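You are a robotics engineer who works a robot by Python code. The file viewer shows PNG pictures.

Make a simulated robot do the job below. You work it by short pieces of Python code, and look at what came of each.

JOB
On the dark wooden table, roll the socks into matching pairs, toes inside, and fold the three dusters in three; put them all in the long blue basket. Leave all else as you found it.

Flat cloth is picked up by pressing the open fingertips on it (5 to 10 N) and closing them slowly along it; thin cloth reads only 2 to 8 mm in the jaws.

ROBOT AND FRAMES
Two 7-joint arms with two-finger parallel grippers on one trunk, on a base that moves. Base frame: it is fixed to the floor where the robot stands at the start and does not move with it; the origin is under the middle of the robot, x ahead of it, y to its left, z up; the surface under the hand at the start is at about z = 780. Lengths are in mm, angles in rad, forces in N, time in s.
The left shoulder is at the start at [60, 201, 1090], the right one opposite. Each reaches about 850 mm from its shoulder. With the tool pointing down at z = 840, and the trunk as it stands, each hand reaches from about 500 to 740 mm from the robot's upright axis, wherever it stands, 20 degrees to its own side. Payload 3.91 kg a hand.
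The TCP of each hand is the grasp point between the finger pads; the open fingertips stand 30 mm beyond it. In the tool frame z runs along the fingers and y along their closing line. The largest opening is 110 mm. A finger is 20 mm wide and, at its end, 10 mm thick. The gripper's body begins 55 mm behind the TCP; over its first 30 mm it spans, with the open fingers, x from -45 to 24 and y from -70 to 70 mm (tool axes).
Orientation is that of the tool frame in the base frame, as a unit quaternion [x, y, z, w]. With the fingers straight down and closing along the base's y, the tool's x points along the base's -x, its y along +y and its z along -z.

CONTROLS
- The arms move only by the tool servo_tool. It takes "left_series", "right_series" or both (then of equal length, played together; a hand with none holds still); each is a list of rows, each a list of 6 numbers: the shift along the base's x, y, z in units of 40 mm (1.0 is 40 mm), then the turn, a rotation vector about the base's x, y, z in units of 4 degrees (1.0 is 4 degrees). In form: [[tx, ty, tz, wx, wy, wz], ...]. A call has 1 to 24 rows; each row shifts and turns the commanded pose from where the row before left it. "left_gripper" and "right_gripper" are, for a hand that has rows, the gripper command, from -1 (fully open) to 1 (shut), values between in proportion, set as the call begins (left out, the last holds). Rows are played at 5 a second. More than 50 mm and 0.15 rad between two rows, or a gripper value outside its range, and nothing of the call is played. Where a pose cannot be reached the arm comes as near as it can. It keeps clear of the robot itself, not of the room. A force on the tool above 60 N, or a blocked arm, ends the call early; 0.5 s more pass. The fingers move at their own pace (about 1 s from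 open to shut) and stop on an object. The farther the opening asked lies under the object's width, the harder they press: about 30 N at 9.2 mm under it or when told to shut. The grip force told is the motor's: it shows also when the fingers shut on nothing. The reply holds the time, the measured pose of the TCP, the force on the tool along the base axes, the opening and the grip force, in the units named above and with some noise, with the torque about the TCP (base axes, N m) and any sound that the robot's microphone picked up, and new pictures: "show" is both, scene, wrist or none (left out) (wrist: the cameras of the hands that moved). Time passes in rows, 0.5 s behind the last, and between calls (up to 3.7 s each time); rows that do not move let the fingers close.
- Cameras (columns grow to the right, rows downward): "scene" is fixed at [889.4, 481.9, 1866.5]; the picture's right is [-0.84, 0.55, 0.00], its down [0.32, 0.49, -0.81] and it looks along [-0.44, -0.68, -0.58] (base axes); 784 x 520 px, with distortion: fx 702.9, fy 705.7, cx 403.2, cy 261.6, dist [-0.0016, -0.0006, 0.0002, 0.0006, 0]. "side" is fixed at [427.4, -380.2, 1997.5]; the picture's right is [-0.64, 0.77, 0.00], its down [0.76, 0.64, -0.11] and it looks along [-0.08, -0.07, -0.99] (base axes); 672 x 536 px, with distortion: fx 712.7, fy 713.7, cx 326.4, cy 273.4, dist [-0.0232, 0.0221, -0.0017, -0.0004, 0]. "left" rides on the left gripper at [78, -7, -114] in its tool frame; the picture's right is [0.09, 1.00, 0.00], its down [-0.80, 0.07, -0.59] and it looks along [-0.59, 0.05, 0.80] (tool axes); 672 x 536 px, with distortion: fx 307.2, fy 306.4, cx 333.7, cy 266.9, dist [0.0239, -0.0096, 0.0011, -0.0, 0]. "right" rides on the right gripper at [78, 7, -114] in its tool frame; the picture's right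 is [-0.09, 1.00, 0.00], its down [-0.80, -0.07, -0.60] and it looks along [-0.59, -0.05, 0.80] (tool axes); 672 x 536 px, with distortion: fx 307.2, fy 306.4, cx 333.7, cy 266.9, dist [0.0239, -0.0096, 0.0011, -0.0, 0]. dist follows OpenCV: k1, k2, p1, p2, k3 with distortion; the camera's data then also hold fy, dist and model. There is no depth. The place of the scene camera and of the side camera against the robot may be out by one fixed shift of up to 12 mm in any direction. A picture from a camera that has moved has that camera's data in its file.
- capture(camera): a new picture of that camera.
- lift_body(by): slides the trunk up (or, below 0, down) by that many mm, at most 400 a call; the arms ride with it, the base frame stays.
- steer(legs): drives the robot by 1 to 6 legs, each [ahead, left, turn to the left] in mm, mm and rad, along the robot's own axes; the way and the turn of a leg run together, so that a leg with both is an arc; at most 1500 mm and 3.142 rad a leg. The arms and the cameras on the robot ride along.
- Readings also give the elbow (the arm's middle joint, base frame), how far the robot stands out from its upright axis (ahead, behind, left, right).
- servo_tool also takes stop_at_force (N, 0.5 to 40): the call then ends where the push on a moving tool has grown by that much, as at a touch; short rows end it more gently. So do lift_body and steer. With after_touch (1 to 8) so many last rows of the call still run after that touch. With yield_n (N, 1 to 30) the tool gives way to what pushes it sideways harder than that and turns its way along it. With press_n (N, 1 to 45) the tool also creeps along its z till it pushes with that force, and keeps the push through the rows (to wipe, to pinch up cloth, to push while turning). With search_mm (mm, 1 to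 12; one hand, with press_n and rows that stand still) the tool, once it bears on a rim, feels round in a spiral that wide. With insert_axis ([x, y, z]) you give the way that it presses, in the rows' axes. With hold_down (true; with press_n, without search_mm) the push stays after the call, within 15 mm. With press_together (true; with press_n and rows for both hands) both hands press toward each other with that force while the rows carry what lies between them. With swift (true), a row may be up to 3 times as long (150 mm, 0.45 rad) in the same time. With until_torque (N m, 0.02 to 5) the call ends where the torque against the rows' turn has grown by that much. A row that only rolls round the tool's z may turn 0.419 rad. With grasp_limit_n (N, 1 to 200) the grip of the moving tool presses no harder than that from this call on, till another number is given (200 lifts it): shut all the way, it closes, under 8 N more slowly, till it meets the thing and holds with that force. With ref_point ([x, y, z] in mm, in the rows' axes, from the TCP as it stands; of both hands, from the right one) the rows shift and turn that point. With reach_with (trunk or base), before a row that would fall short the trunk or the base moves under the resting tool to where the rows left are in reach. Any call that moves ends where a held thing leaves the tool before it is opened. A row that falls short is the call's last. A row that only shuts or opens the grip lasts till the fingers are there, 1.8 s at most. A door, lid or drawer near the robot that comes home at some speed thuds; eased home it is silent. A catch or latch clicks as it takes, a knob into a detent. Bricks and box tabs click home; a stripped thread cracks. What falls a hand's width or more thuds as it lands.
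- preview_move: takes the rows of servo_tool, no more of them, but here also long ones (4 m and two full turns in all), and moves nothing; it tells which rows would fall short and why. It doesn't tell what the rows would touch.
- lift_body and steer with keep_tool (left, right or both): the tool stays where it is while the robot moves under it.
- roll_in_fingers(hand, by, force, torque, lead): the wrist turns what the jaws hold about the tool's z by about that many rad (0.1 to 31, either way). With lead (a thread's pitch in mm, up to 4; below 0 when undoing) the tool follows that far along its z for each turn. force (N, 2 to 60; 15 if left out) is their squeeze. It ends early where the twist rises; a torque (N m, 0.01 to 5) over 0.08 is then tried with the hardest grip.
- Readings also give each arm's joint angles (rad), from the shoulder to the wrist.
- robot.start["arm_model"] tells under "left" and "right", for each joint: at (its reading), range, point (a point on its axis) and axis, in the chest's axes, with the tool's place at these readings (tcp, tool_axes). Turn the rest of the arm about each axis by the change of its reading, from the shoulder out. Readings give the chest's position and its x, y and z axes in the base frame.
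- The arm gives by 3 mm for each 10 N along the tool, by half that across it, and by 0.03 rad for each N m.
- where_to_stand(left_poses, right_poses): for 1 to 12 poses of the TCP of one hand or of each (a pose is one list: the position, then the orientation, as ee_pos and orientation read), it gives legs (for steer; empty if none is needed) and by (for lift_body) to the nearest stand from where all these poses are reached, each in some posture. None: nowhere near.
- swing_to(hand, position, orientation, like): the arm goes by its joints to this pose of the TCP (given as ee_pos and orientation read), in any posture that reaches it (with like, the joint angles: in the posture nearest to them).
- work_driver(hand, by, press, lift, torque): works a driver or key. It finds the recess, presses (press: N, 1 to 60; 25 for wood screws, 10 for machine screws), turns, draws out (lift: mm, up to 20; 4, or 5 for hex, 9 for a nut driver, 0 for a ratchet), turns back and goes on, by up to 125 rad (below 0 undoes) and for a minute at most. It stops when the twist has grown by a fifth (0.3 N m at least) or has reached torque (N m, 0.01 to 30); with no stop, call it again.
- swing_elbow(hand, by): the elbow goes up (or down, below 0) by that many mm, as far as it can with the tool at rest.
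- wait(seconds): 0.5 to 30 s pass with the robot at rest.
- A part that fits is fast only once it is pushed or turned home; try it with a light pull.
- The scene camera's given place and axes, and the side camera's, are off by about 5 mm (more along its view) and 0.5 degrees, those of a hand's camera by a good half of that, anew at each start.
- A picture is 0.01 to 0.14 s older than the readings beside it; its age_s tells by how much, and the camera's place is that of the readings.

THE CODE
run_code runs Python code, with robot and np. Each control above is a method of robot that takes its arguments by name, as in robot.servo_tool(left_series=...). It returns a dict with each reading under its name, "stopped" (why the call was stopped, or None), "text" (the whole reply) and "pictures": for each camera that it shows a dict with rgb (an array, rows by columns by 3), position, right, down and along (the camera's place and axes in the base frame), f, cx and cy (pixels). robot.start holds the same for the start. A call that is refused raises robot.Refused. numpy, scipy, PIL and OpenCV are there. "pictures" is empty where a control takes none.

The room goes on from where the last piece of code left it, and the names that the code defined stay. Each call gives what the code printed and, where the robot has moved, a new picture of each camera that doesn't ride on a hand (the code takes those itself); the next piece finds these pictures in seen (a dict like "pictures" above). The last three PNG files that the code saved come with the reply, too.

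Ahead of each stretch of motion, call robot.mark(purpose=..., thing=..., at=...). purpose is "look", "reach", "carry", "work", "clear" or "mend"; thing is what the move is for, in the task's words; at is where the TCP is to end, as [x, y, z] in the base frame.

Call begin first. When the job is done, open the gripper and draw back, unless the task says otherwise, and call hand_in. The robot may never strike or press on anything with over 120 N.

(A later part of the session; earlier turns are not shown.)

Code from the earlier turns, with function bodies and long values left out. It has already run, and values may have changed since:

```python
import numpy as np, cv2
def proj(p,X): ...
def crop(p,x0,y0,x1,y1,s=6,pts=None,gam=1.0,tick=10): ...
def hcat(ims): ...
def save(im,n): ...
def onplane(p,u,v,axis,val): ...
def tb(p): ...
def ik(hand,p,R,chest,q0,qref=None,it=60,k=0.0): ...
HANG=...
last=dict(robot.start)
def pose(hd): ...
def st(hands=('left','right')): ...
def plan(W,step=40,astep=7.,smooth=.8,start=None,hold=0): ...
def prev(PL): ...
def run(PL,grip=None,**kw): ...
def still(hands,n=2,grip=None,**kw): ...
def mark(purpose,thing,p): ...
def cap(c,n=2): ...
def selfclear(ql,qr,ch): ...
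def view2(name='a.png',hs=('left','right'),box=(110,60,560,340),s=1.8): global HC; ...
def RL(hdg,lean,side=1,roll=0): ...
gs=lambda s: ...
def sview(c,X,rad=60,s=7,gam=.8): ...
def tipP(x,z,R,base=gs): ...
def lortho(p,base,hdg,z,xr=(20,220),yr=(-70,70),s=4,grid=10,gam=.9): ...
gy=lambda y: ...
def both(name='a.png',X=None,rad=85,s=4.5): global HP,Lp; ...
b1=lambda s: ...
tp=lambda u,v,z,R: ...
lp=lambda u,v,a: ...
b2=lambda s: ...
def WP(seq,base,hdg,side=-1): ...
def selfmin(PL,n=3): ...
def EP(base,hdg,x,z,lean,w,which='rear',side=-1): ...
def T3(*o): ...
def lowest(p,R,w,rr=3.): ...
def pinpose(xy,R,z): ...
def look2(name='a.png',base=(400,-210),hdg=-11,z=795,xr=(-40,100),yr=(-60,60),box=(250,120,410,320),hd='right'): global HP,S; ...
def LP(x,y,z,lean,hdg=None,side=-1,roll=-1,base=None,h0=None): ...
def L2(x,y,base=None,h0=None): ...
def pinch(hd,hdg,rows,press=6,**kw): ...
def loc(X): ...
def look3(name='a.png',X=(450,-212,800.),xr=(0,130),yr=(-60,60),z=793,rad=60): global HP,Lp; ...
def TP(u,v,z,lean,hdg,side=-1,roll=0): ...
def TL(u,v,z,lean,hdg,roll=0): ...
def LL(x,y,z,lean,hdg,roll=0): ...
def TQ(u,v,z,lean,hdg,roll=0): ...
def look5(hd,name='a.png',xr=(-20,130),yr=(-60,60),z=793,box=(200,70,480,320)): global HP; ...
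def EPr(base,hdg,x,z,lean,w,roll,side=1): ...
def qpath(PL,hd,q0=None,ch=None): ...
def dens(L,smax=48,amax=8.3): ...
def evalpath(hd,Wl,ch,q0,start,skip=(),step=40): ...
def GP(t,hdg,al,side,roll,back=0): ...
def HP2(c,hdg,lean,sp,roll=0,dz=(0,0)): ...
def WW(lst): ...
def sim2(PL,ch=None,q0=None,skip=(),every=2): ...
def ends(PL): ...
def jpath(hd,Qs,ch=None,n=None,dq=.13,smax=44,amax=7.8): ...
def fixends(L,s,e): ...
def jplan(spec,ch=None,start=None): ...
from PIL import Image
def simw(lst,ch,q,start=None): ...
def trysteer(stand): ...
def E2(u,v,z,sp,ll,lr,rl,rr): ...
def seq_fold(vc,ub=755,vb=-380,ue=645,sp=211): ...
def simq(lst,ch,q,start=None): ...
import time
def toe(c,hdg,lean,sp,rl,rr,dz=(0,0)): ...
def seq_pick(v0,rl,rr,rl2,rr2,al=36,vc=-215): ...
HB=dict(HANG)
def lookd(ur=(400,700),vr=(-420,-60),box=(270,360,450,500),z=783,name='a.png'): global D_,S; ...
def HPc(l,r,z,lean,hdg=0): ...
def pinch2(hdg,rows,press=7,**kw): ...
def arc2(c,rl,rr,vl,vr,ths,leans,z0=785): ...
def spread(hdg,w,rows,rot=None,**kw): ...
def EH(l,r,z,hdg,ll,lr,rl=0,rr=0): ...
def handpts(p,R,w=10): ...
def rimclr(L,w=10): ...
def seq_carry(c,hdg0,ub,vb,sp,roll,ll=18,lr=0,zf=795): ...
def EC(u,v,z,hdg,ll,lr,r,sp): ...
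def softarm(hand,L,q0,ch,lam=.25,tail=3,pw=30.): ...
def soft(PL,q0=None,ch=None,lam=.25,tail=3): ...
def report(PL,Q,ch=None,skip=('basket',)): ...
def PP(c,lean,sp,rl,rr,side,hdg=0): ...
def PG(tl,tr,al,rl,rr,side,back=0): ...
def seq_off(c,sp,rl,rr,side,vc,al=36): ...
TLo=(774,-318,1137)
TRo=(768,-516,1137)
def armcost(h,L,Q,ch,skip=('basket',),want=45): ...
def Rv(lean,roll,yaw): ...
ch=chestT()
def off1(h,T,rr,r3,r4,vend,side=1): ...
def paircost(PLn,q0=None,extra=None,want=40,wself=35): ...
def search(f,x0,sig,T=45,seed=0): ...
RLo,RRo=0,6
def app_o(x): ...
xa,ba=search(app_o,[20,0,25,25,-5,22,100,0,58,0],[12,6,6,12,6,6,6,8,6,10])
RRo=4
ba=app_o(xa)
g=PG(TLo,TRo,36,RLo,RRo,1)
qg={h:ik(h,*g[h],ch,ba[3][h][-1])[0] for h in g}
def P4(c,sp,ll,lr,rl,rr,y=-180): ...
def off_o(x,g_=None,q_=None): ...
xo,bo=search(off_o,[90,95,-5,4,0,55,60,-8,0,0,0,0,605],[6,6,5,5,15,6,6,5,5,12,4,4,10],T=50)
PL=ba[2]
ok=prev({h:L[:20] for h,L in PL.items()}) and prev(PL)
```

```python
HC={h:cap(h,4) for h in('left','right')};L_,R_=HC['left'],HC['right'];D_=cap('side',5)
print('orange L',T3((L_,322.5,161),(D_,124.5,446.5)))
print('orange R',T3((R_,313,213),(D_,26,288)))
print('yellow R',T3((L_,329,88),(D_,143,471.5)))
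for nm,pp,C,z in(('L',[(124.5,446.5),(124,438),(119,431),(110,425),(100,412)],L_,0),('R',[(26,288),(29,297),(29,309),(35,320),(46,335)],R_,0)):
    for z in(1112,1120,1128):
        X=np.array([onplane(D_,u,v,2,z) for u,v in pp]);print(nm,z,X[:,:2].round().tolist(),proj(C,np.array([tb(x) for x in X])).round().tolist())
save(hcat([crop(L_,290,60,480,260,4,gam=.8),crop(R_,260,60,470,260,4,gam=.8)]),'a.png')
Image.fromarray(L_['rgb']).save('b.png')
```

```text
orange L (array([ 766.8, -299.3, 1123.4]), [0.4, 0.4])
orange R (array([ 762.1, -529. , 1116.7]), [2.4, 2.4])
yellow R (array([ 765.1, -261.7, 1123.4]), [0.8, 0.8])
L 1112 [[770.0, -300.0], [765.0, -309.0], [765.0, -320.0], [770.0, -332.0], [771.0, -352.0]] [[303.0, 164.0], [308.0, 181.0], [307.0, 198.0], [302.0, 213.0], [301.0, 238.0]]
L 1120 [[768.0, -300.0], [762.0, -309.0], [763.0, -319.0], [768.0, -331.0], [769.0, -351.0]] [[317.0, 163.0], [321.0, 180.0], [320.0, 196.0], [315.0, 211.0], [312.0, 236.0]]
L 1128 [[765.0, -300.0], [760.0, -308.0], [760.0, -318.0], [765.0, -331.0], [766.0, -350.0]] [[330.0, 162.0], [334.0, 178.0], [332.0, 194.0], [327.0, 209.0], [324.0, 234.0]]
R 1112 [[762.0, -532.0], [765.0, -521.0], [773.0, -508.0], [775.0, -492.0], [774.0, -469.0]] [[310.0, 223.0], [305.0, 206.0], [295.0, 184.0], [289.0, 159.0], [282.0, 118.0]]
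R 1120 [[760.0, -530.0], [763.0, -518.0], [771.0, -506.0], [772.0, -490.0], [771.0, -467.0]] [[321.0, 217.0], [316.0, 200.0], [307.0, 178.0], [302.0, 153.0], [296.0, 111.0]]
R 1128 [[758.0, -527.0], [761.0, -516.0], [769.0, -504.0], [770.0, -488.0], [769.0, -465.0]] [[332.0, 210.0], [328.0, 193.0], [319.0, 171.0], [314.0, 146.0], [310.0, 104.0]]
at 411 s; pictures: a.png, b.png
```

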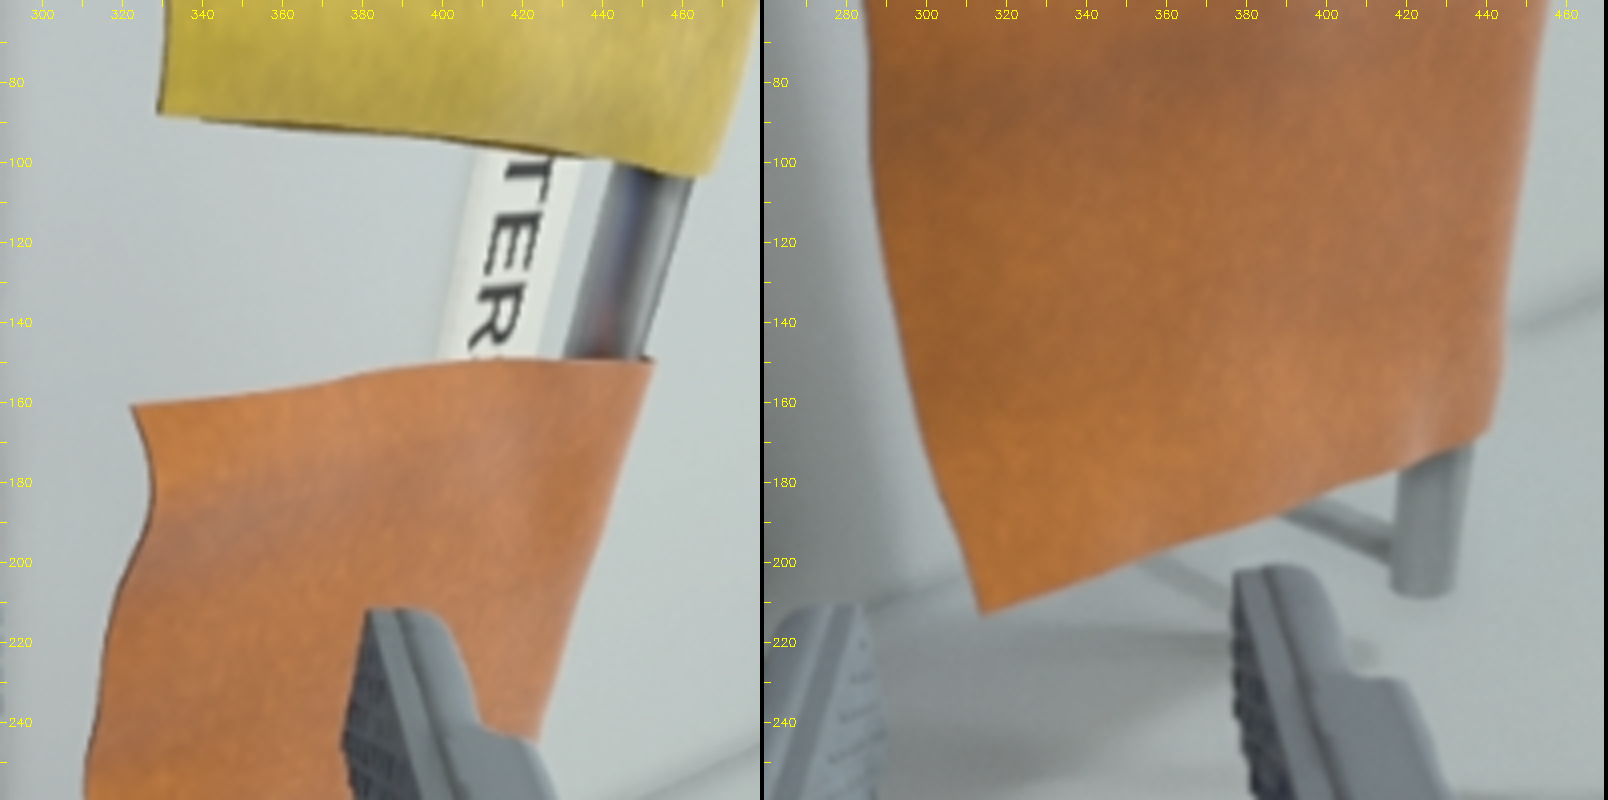

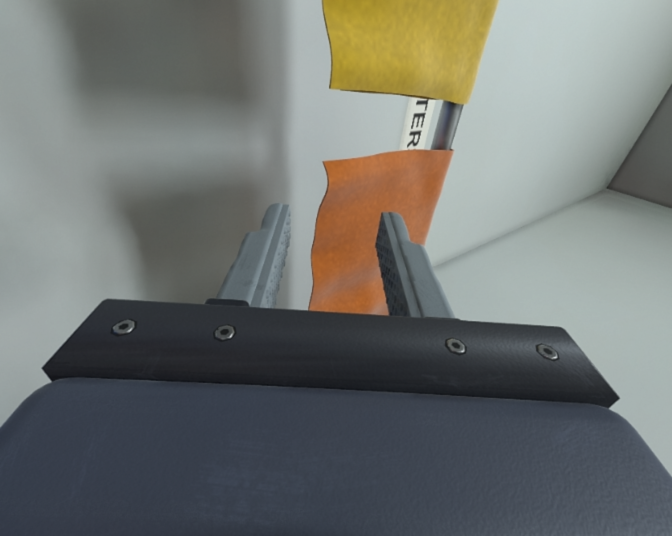

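```python
TLo=(771,-317,1143);TRo=(777,-510.5,1136)
g=PG(TLo,TRo,36,0,4,1);qg={h:ik(h,*g[h],ch,last[h+'_joint angles'])[0] for h in g}
def off_o(x,g_=None,q_=None):
    W=[P4((712,-414,1138),200,110,x[13],0,4),P4((600,-400,1118),206,x[0],x[1],x[2],x[3]),P4((x[12],-340+x[4],1098),209,x[5],x[6],x[7],x[8]),P4((610,-285+x[9],1062),210,28,28,x[10],x[11]),P4((625,-262,1042),210,18,18,0,0)]
    return paircost(plan(WW(W),step=25,astep=6,start=g_ or g),q_ or qg)
HANG.pop('orange')
xo,bo=search(off_o,[73,87,-6,3,9,49,62,-8,-4,-3,-2,0,595,112],[6,6,5,5,15,6,6,5,5,12,4,4,5,4],T=50);report(bo[2],bo[3])
```

```text
214 evals [58.0, 77.0, -9.0, 1.0, 1.0, 43.0, 67.0, -1.0, -8.0, -8.0, -4.0, -5.0, 595.0, 104.0] 9.56 [84, np.float64(0.34), 31, np.float64(0.61), 36]
   l 29 dq 0.13 mg 0.34 (69, 'grip', 'yellow', 0) rim 182 [-0.4  0.7  0.3  1.1 -0.7  1.4 -0.8] [ 316.   46. 1248.] maxrot 6.2
   r 29 dq 0.13 mg 0.61 (29, 'wristj', 'gbr', 18) rim 173 [-0.4  0.4 -0.3  1.3 -0.3  1.2  1.7] [ 245. -415. 1282.] maxrot 5.7
   self (35, 'grip', 'cam', 0)
at 411 s; pictures: none, as the robot has not moved
```

```python
PB=plan(WW([g]),step=20,smooth=.5)
mark('reach','orange duster',PB['right'][-1][0])
run(PB);still(['left','right'],1,{'left':0,'right':0});st()
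view2('a.png',box=(200,80,500,330),s=2.5)
```

```text
l p [ 746.8 -316.4 1125.5] z [ 0.81 -0.    0.59] y [-0.59 -0.    0.81] w 1.9 gf 30.1 F [-0.5  0.4  0.8] q [-0.808, 1.306, -0.377, 0.937, -2.525, 1.203, 0.976] elb [ 346. -151. 1136.] (69, 'grip', 'yellow')
r p [ 752.7 -508.4 1118.7] z [ 0.81 -0.07  0.58] y [-0.58  0.    0.81] w 1.7 gf 29.8 F [ 0.4  0.  -0.1] q [-0.031, 0.761, -0.421, 1.47, -0.185, -1.34, 1.726] elb [ 353. -440. 1204.] (29, 'elbow', 'grail')
t 413.4 stopped None chest [  63. -162.  971.] []
at 414 s; pictures: scene, side, a.png
```

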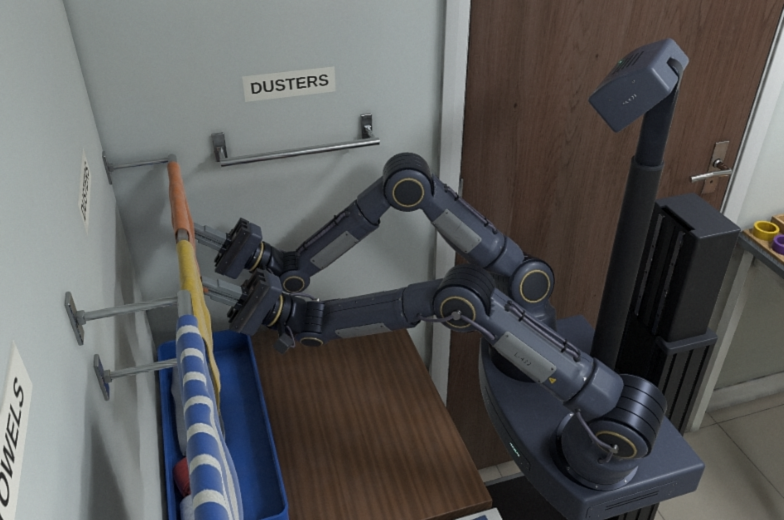

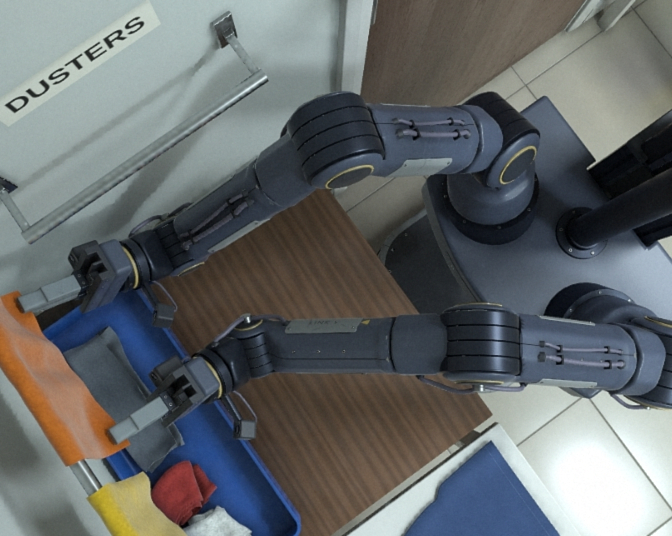

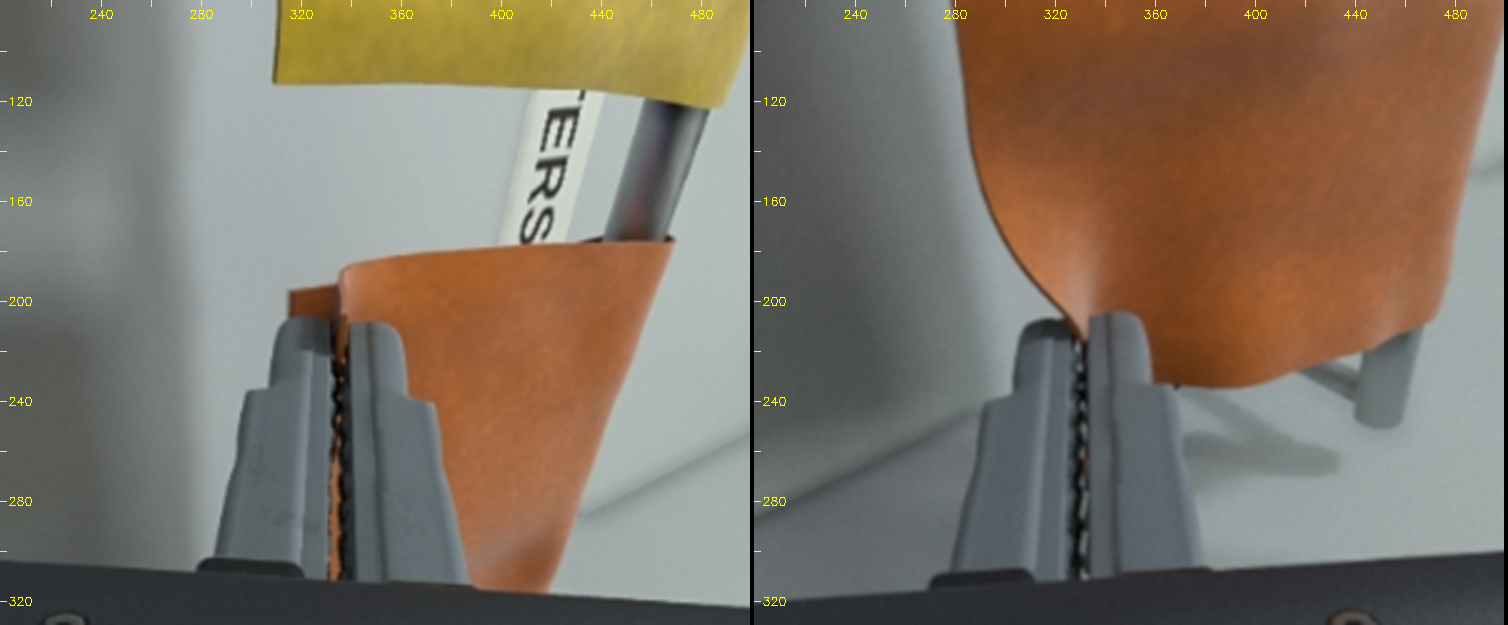

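```python
cur={h:pose(h) for h in('left','right')};qc={h:np.array(last[h+'_joint angles']) for h in cur}
bo=off_o(xo,cur,qc);PL=bo[2];report(bo[2],bo[3]);sim2(PL,skip=('basket',))
if prev({h:L[:22] for h,L in PL.items()}):
    mark('carry','orange duster',PL['right'][-1][0])
    run(PL);st();view2('a.png',box=(130,0,560,340),s=1.75)
```

```text
l 29 dq 0.13 mg 0.34 (68, 'grip', 'yellow', 0) rim 182 [-0.4  0.7  0.3  1.1 -0.7  1.4 -0.9] [ 316.   45. 1249.] maxrot 6.2
   r 29 dq 0.13 mg 0.61 (29, 'elbow', 'grail', 0) rim 174 [-0.4  0.4 -0.3  1.3 -0.3  1.2  1.7] [ 245. -416. 1281.] maxrot 5.7
   self (36, 'grip', 'cam', 0)
  l 29 rows err 0 mg 0.34 clr (68, 'grip', 'yellow', 0) dqmax 0.13 q [-0.46  0.68  0.24  1.08 -0.63  1.38 -0.86] elb [ 312.   42. 1251.]
  r 29 rows err 0 mg 0.61 clr (29, 'elbow', 'grail', 0) dqmax 0.13 q [-0.4   0.41 -0.26  1.28 -0.3   1.21  1.76] elb [ 245. -421. 1280.]
  self (36, 'grip', 'cam', 0)
preview: every row is in reach
l p [ 615.5 -156.7 1070.4] z [ 0.31 -0.   -0.95] y [0.95 0.   0.31] w 1.9 gf 30.2 F [-0.3 -2.9  0.2] q [-0.461, 0.67, 0.236, 1.093, -0.623, 1.368, -0.859] elb [ 309.   44. 1252.] (103, 'grip', 'yellow')
r p [ 615.9 -365.1 1070. ] z [ 0.31  0.01 -0.95] y [0.95 0.   0.31] w 1.7 gf 29.7 F [-0.3  3.2 -0.9] q [-0.391, 0.401, -0.246, 1.288, -0.304, 1.206, 1.759] elb [ 242. -422. 1281.] (83, 'fore', 'grail')
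t 420.6 stopped None chest [  63. -161.  971.] []
at 421 s; pictures: scene, side, a.png
```

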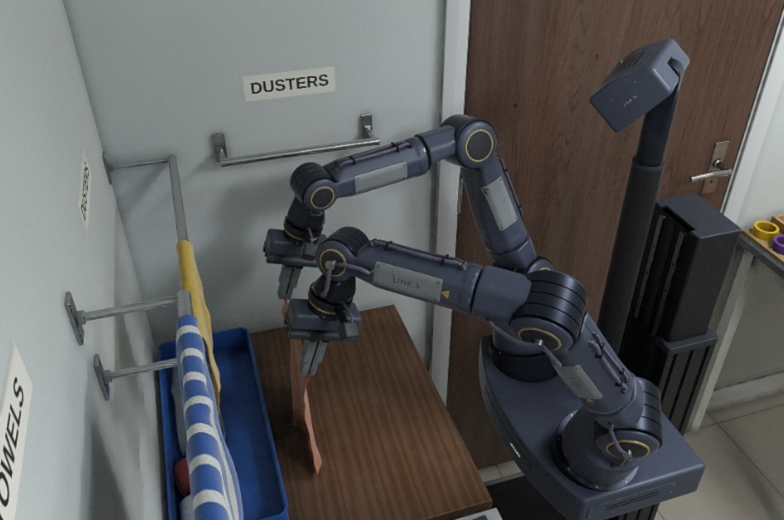

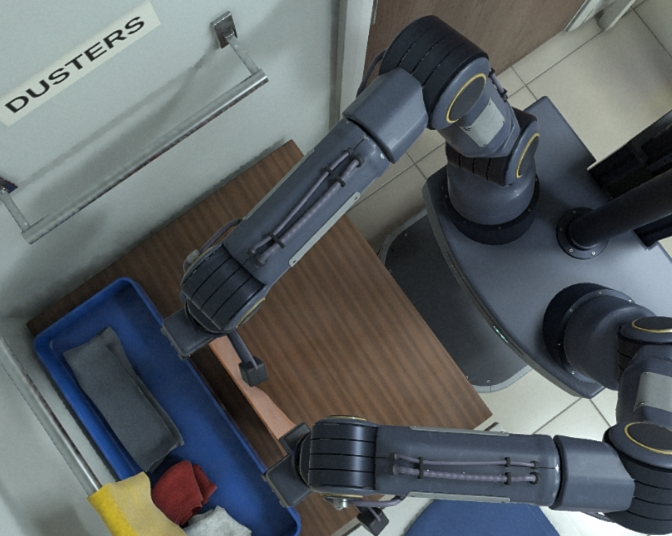

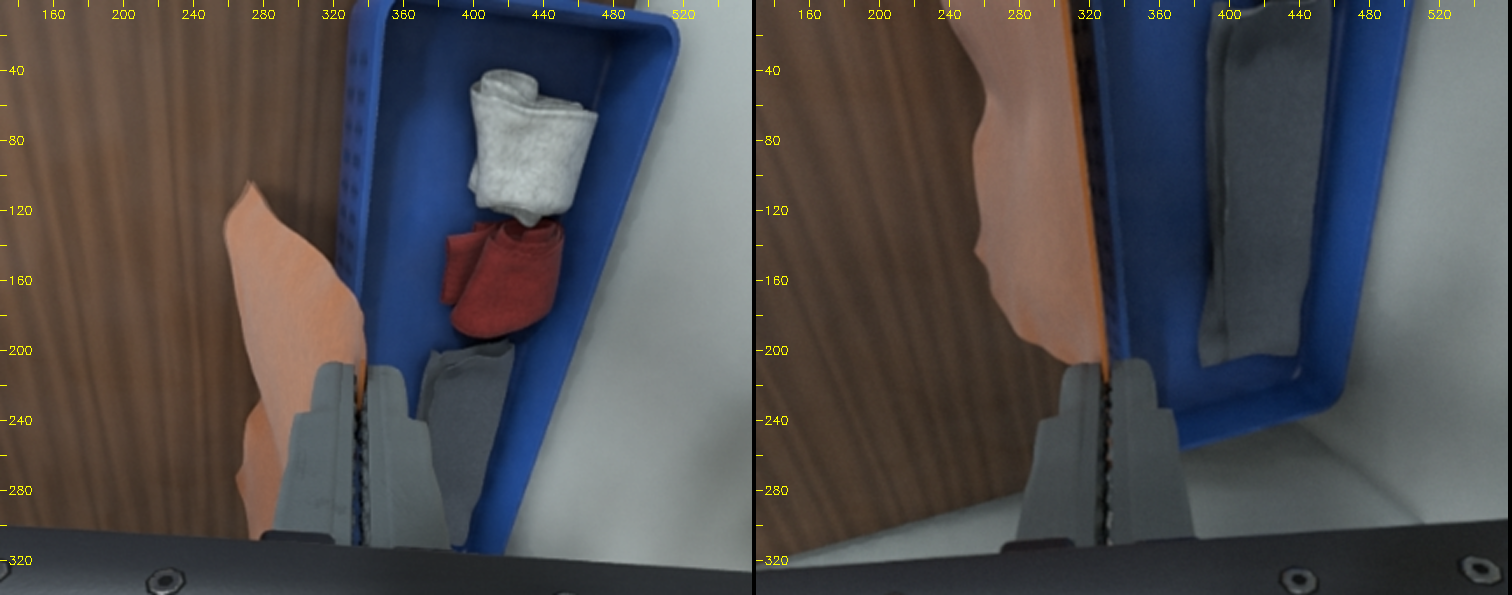

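```python
S=cap('scene',4);print(T3((HC['left'],273,103),(S,318,473)))
SD={'left':1,'right':1};vc=-258
W=[HP2((565,vc,1018),0,14,205),HP2((520,vc,995),0,10,205),HP2((462,vc,948),0,5,205)]
PL=plan(WW(W),step=22);sim2(PL)
mark('work','orange duster',PL['right'][-1][0])
run(PL);st();lookd(box=(270,330,450,500));view2('b.png',box=(200,0,672,340),s=1.6)
```

```text
(array([ 627.7, -139. ,  802. ]), [4.3, 4.3])
  l 10 rows err 0 mg 0.64 clr (102, 'grip', 'yellow', 0) dqmax 0.08 q [-0.46  0.47  0.28  1.7  -0.48  1.21 -0.63] elb [ 260.   80. 1277.]
  r 10 rows err 0 mg 0.77 clr (60, 'elbow', 'rwall', 10) dqmax 0.08 q [-0.46  0.15 -0.26  1.88 -0.36  1.12  1.91] elb [ 166. -455. 1293.]
  self (57, 'grip', 'cam', 4)
l p [ 459.2 -155.2  978.2] z [ 0.08  0.   -1.  ] y [1.   0.   0.08] w 1.9 gf 29.6 F [-0. -2.  0.] q [-0.466, 0.471, 0.281, 1.695, -0.476, 1.215, -0.637] elb [ 258.   79. 1278.] (231, 'upper', 'table')
r p [ 459.6 -362.3  978.5] z [ 0.09 -0.   -1.  ] y [ 1.   -0.    0.09] w 1.7 gf 30.2 F [-0.1  1.4 -0.6] q [-0.463, 0.143, -0.26, 1.881, -0.361, 1.127, 1.916] elb [ 164. -457. 1293.] (59, 'elbow', 'rwall')
t 424.6 stopped None chest [  62. -161.  971.] []
at 425 s; pictures: scene, side, a.png, b.png
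```

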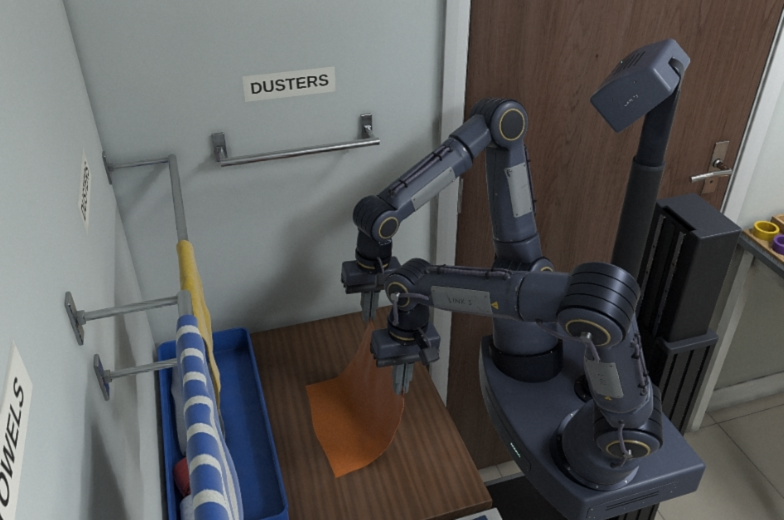

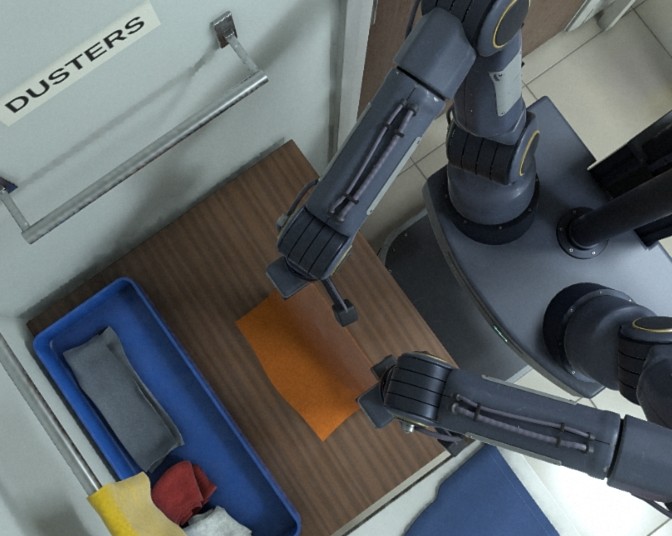

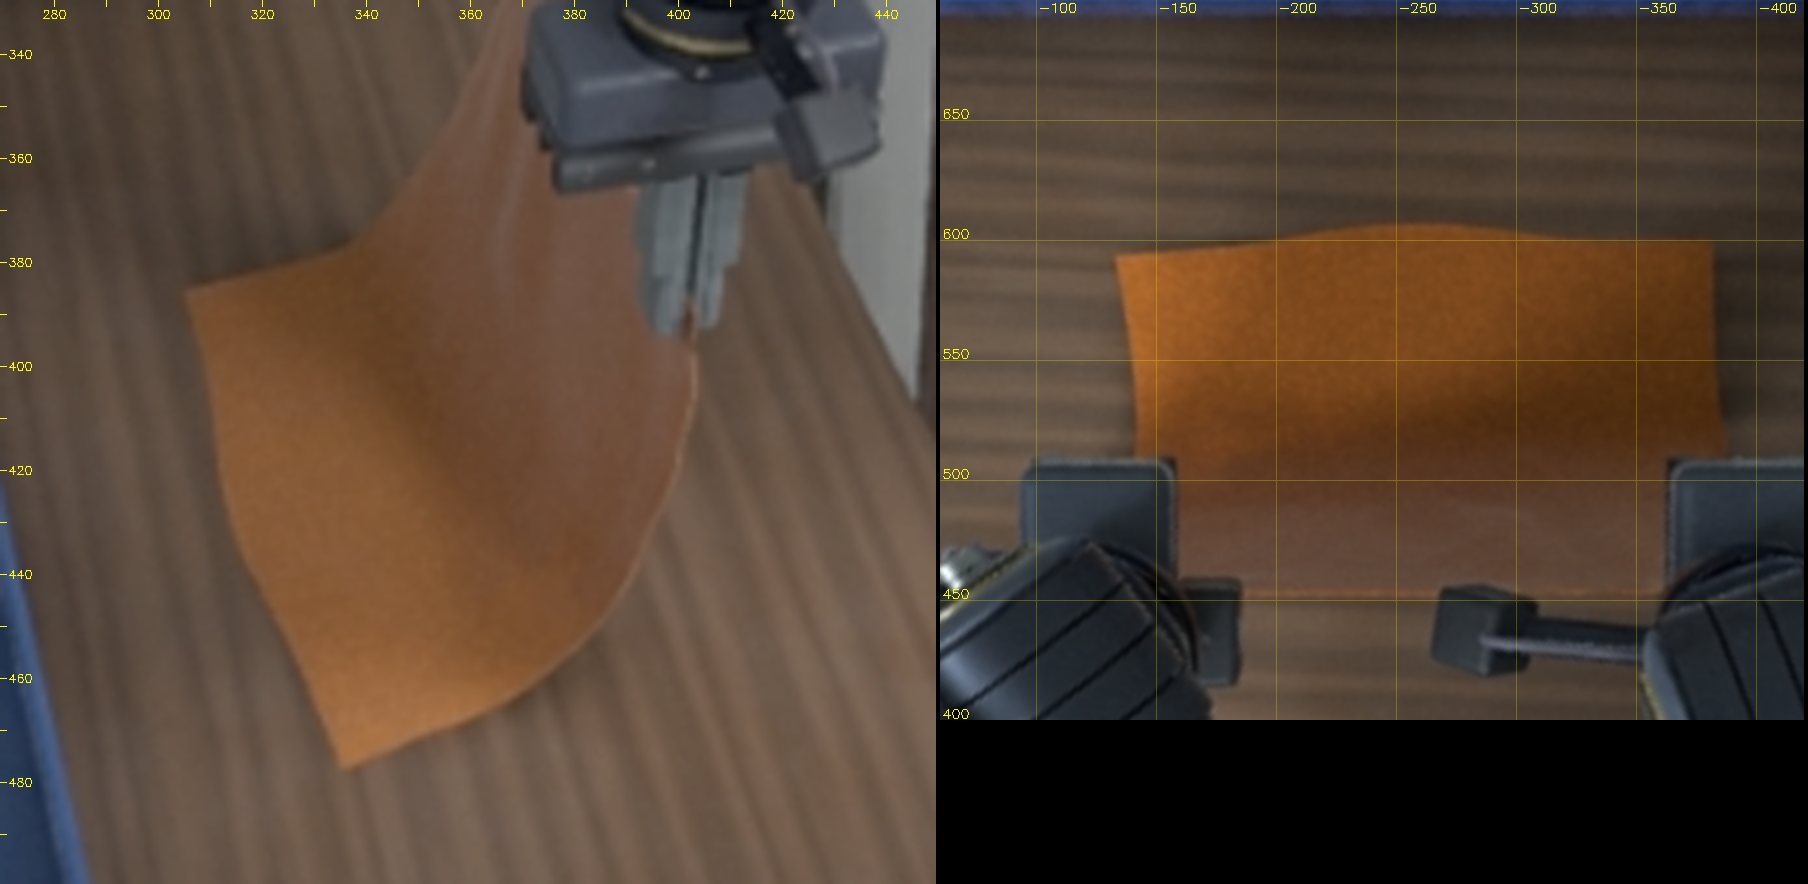

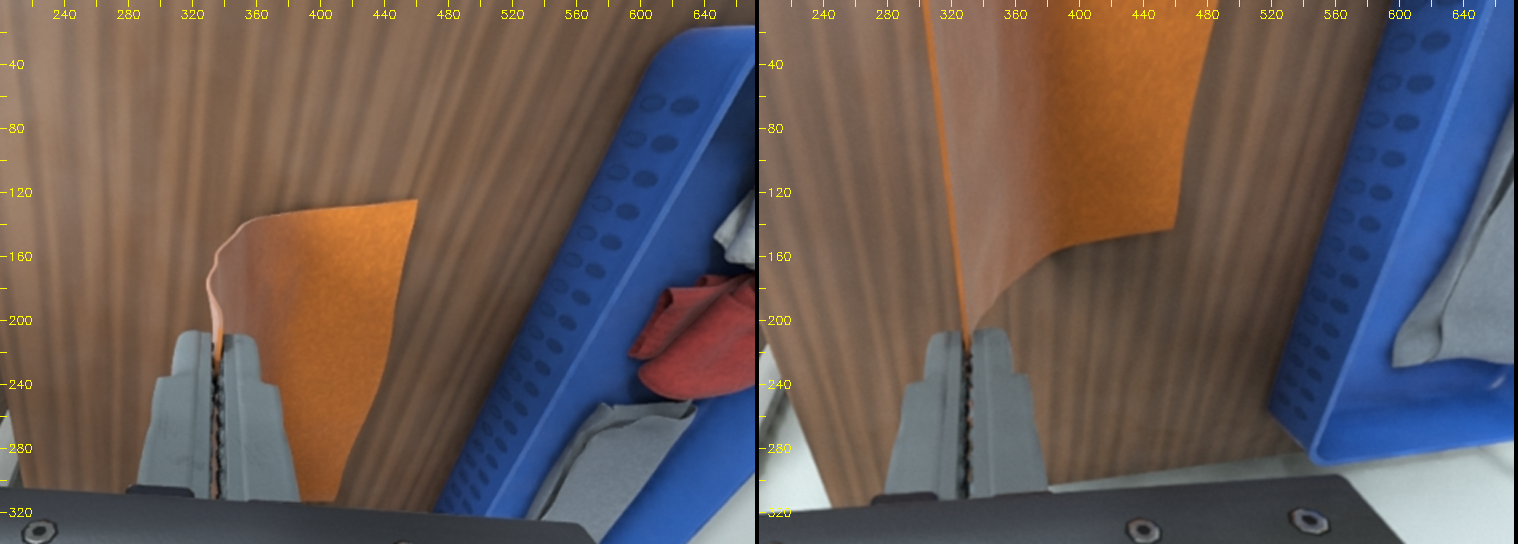

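```python
W=[HP2((508,vc,942),0,2,205),HP2((558,vc,898),0,-4,205),HP2((612,vc,857),0,-8,205)]
PL=plan(WW(W),step=16);sim2(PL)
mark('work','orange duster',PL['right'][-1][0])
run(PL);st();lookd(box=(270,350,450,500));view2('b.png',box=(100,0,500,340),s=1.9)
```

```text
l 14 rows err 0 mg 0.56 clr (62, 'wristj', 'yellow', 14) dqmax 0.07 q [-0.3   1.03  0.23  0.99 -0.45  1.44 -0.97] elb [ 398.   20. 1164.]
  r 14 rows err 0 mg 0.69 clr (59, 'elbow', 'rwall', 0) dqmax 0.06 q [-0.22  0.81 -0.25  1.2  -0.17  1.32  1.68] elb [ 358. -393. 1210.]
  self (57, 'grip', 'cam', 4)
l p [ 615.9 -156.1  886.4] z [-0.13 -0.   -0.99] y [ 0.99 -0.   -0.13] w 1.9 gf 29.9 F [ 0.2 -0.3  0.1] q [-0.291, 1.016, 0.253, 1.016, -0.469, 1.433, -0.953] elb [ 396.   24. 1166.] (65, 'wristj', 'yellow')
r p [ 616.3 -361.   886.2] z [-0.14 -0.   -0.99] y [ 0.99  0.   -0.14] w 1.7 gf 29.5 F [-0.   0.4 -0.6] q [-0.206, 0.792, -0.223, 1.21, -0.19, 1.312, 1.695] elb [ 356. -398. 1211.] (65, 'elbow', 'grail')
t 428.3 stopped None chest [  63. -161.  971.] []
at 429 s; pictures: scene, side, a.png, b.png
```

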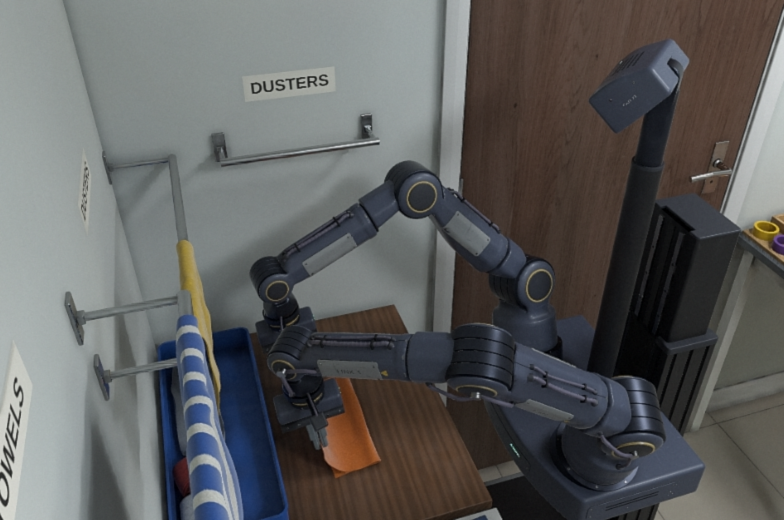

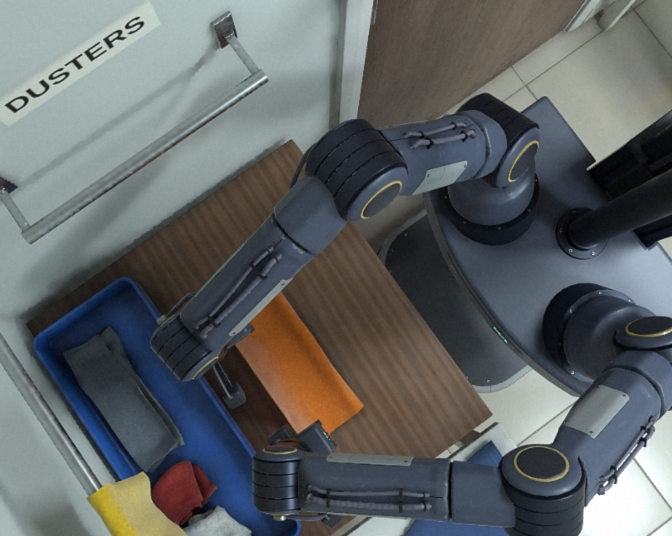

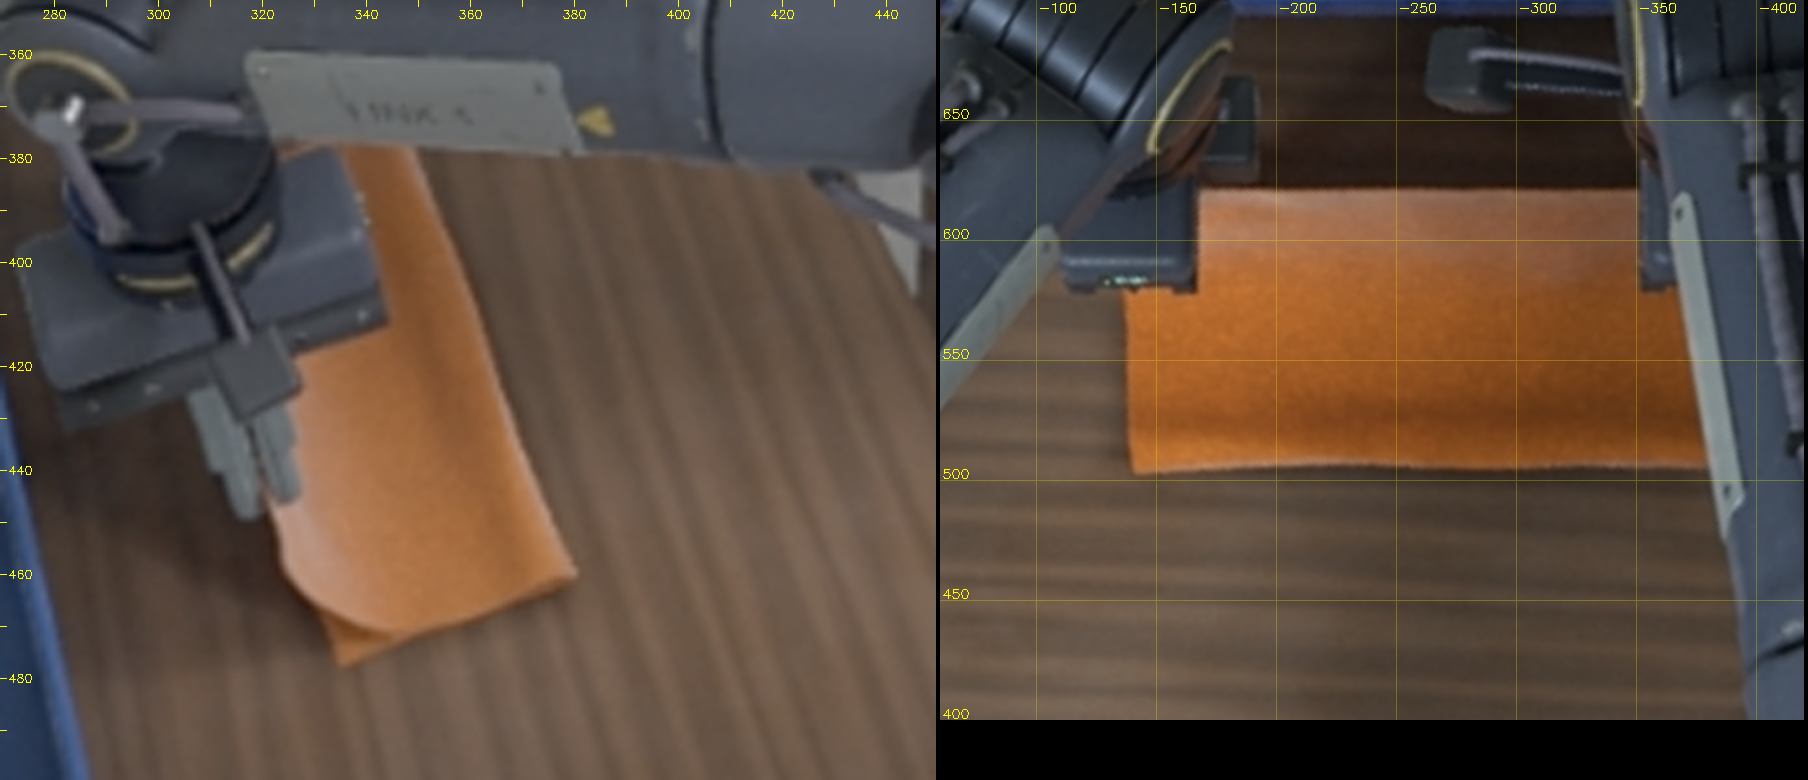

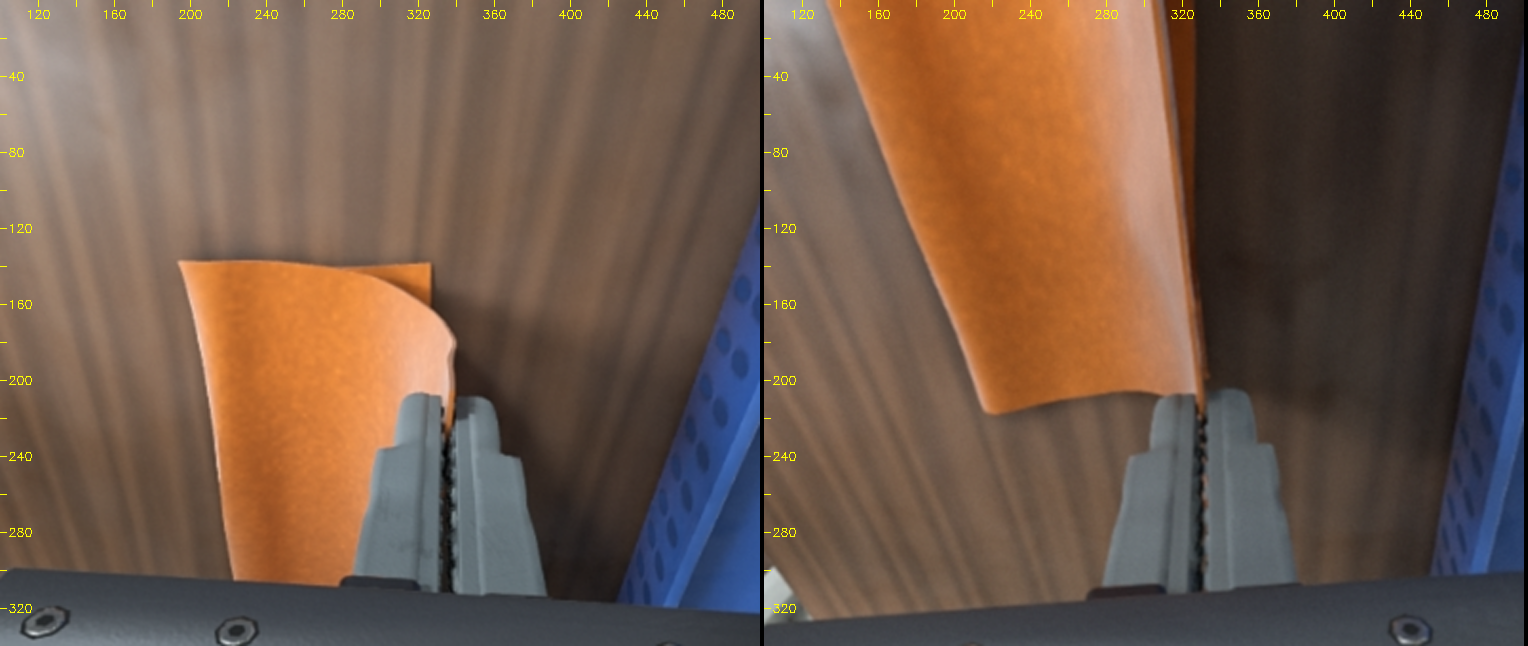

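```python
pts=[(335,478),(378,463),(380.5,460.5),(360,467),(345,471.5),(333,468),(325,460),(322.5,448),(320.5,441)]
X=np.array([onplane(S,u,v,1,-137) for u,v in pts]);print(X,np.linalg.norm(np.diff(X,axis=0),axis=1).round())
p,R=pose('left');print(proj(S,tb(p+30*R[:,2]+[0,10,0])))
print([onplane(HC['left'],u,v,2,z).tolist() for u,v,z in((326,139,782),(194,137,788))],[onplane(HC['right'],u,v,2,z).tolist() for u,v,z in((333,198,782),(217,216,788),(326,20,782),(137,0,788))])
```

```text
[[ 593.1 -137.   774.8]
 [ 509.1 -137.   785.8]
 [ 504.1 -137.   791.1]
 [ 544.3 -137.   787.7]
 [ 573.4 -137.   786. ]
 [ 595.5 -137.   804.6]
 [ 609.  -137.   832.3]
 [ 611.7 -137.   866.2]
 [ 614.2 -137.   885.7]] [85.  7. 40. 29. 29. 31. 34. 20.]
[[321.50619472 447.71568312]]
[[593.4, -132.7, 782.0], [502.0, -141.1, 788.0]] [[598.7, -378.6, 782.0], [503.1, -389.2, 788.0], [604.4, -274.1, 782.0], [501.0, -256.2, 788.0]]
at 429 s; pictures: none, as the robot has not moved
```

```python
PL=plan(WW([HP2((638,vc,858),0,-3,205)]),step=12,smooth=.5);sim2(PL)
mark('work','orange duster',PL['right'][-1][0])
run(PL);st();lookd(box=(270,350,450,500));view2('b.png',box=(100,0,500,340),s=1.9)
```

```text
l 3 rows err 0 mg 0.57 clr (56, 'wristj', 'yellow', 3) dqmax 0.02 q [-0.3   1.04  0.24  0.96 -0.51  1.39 -0.97] elb [ 401.   19. 1161.]
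  r 3 rows err 0 mg 0.7 clr (65, 'elbow', 'grail', 0) dqmax 0.03 q [-0.2   0.81 -0.22  1.17 -0.2   1.25  1.69] elb [ 362. -396. 1206.]
  self (57, 'grip', 'cam', 0)
l p [ 640.4 -155.3  887.9] z [-0.06  0.   -1.  ] y [ 1.    0.   -0.06] w 1.9 gf 29.7 F [0.  0.  0.4] q [-0.298, 1.038, 0.237, 0.958, -0.503, 1.401, -0.97] elb [ 399.   19. 1162.] (56, 'wristj', 'yellow')
r p [ 639.7 -360.1  887.9] z [-0.06 -0.   -1.  ] y [ 1.   -0.   -0.06] w 1.7 gf 30.0 F [-0.   0.5 -0.3] q [-0.209, 0.812, -0.225, 1.166, -0.197, 1.26, 1.695] elb [ 360. -394. 1207.] (69, 'elbow', 'grail')
t 429.7 stopped None chest [  63. -161.  971.] []
at 430 s; pictures: scene, side, a.png, b.png
```

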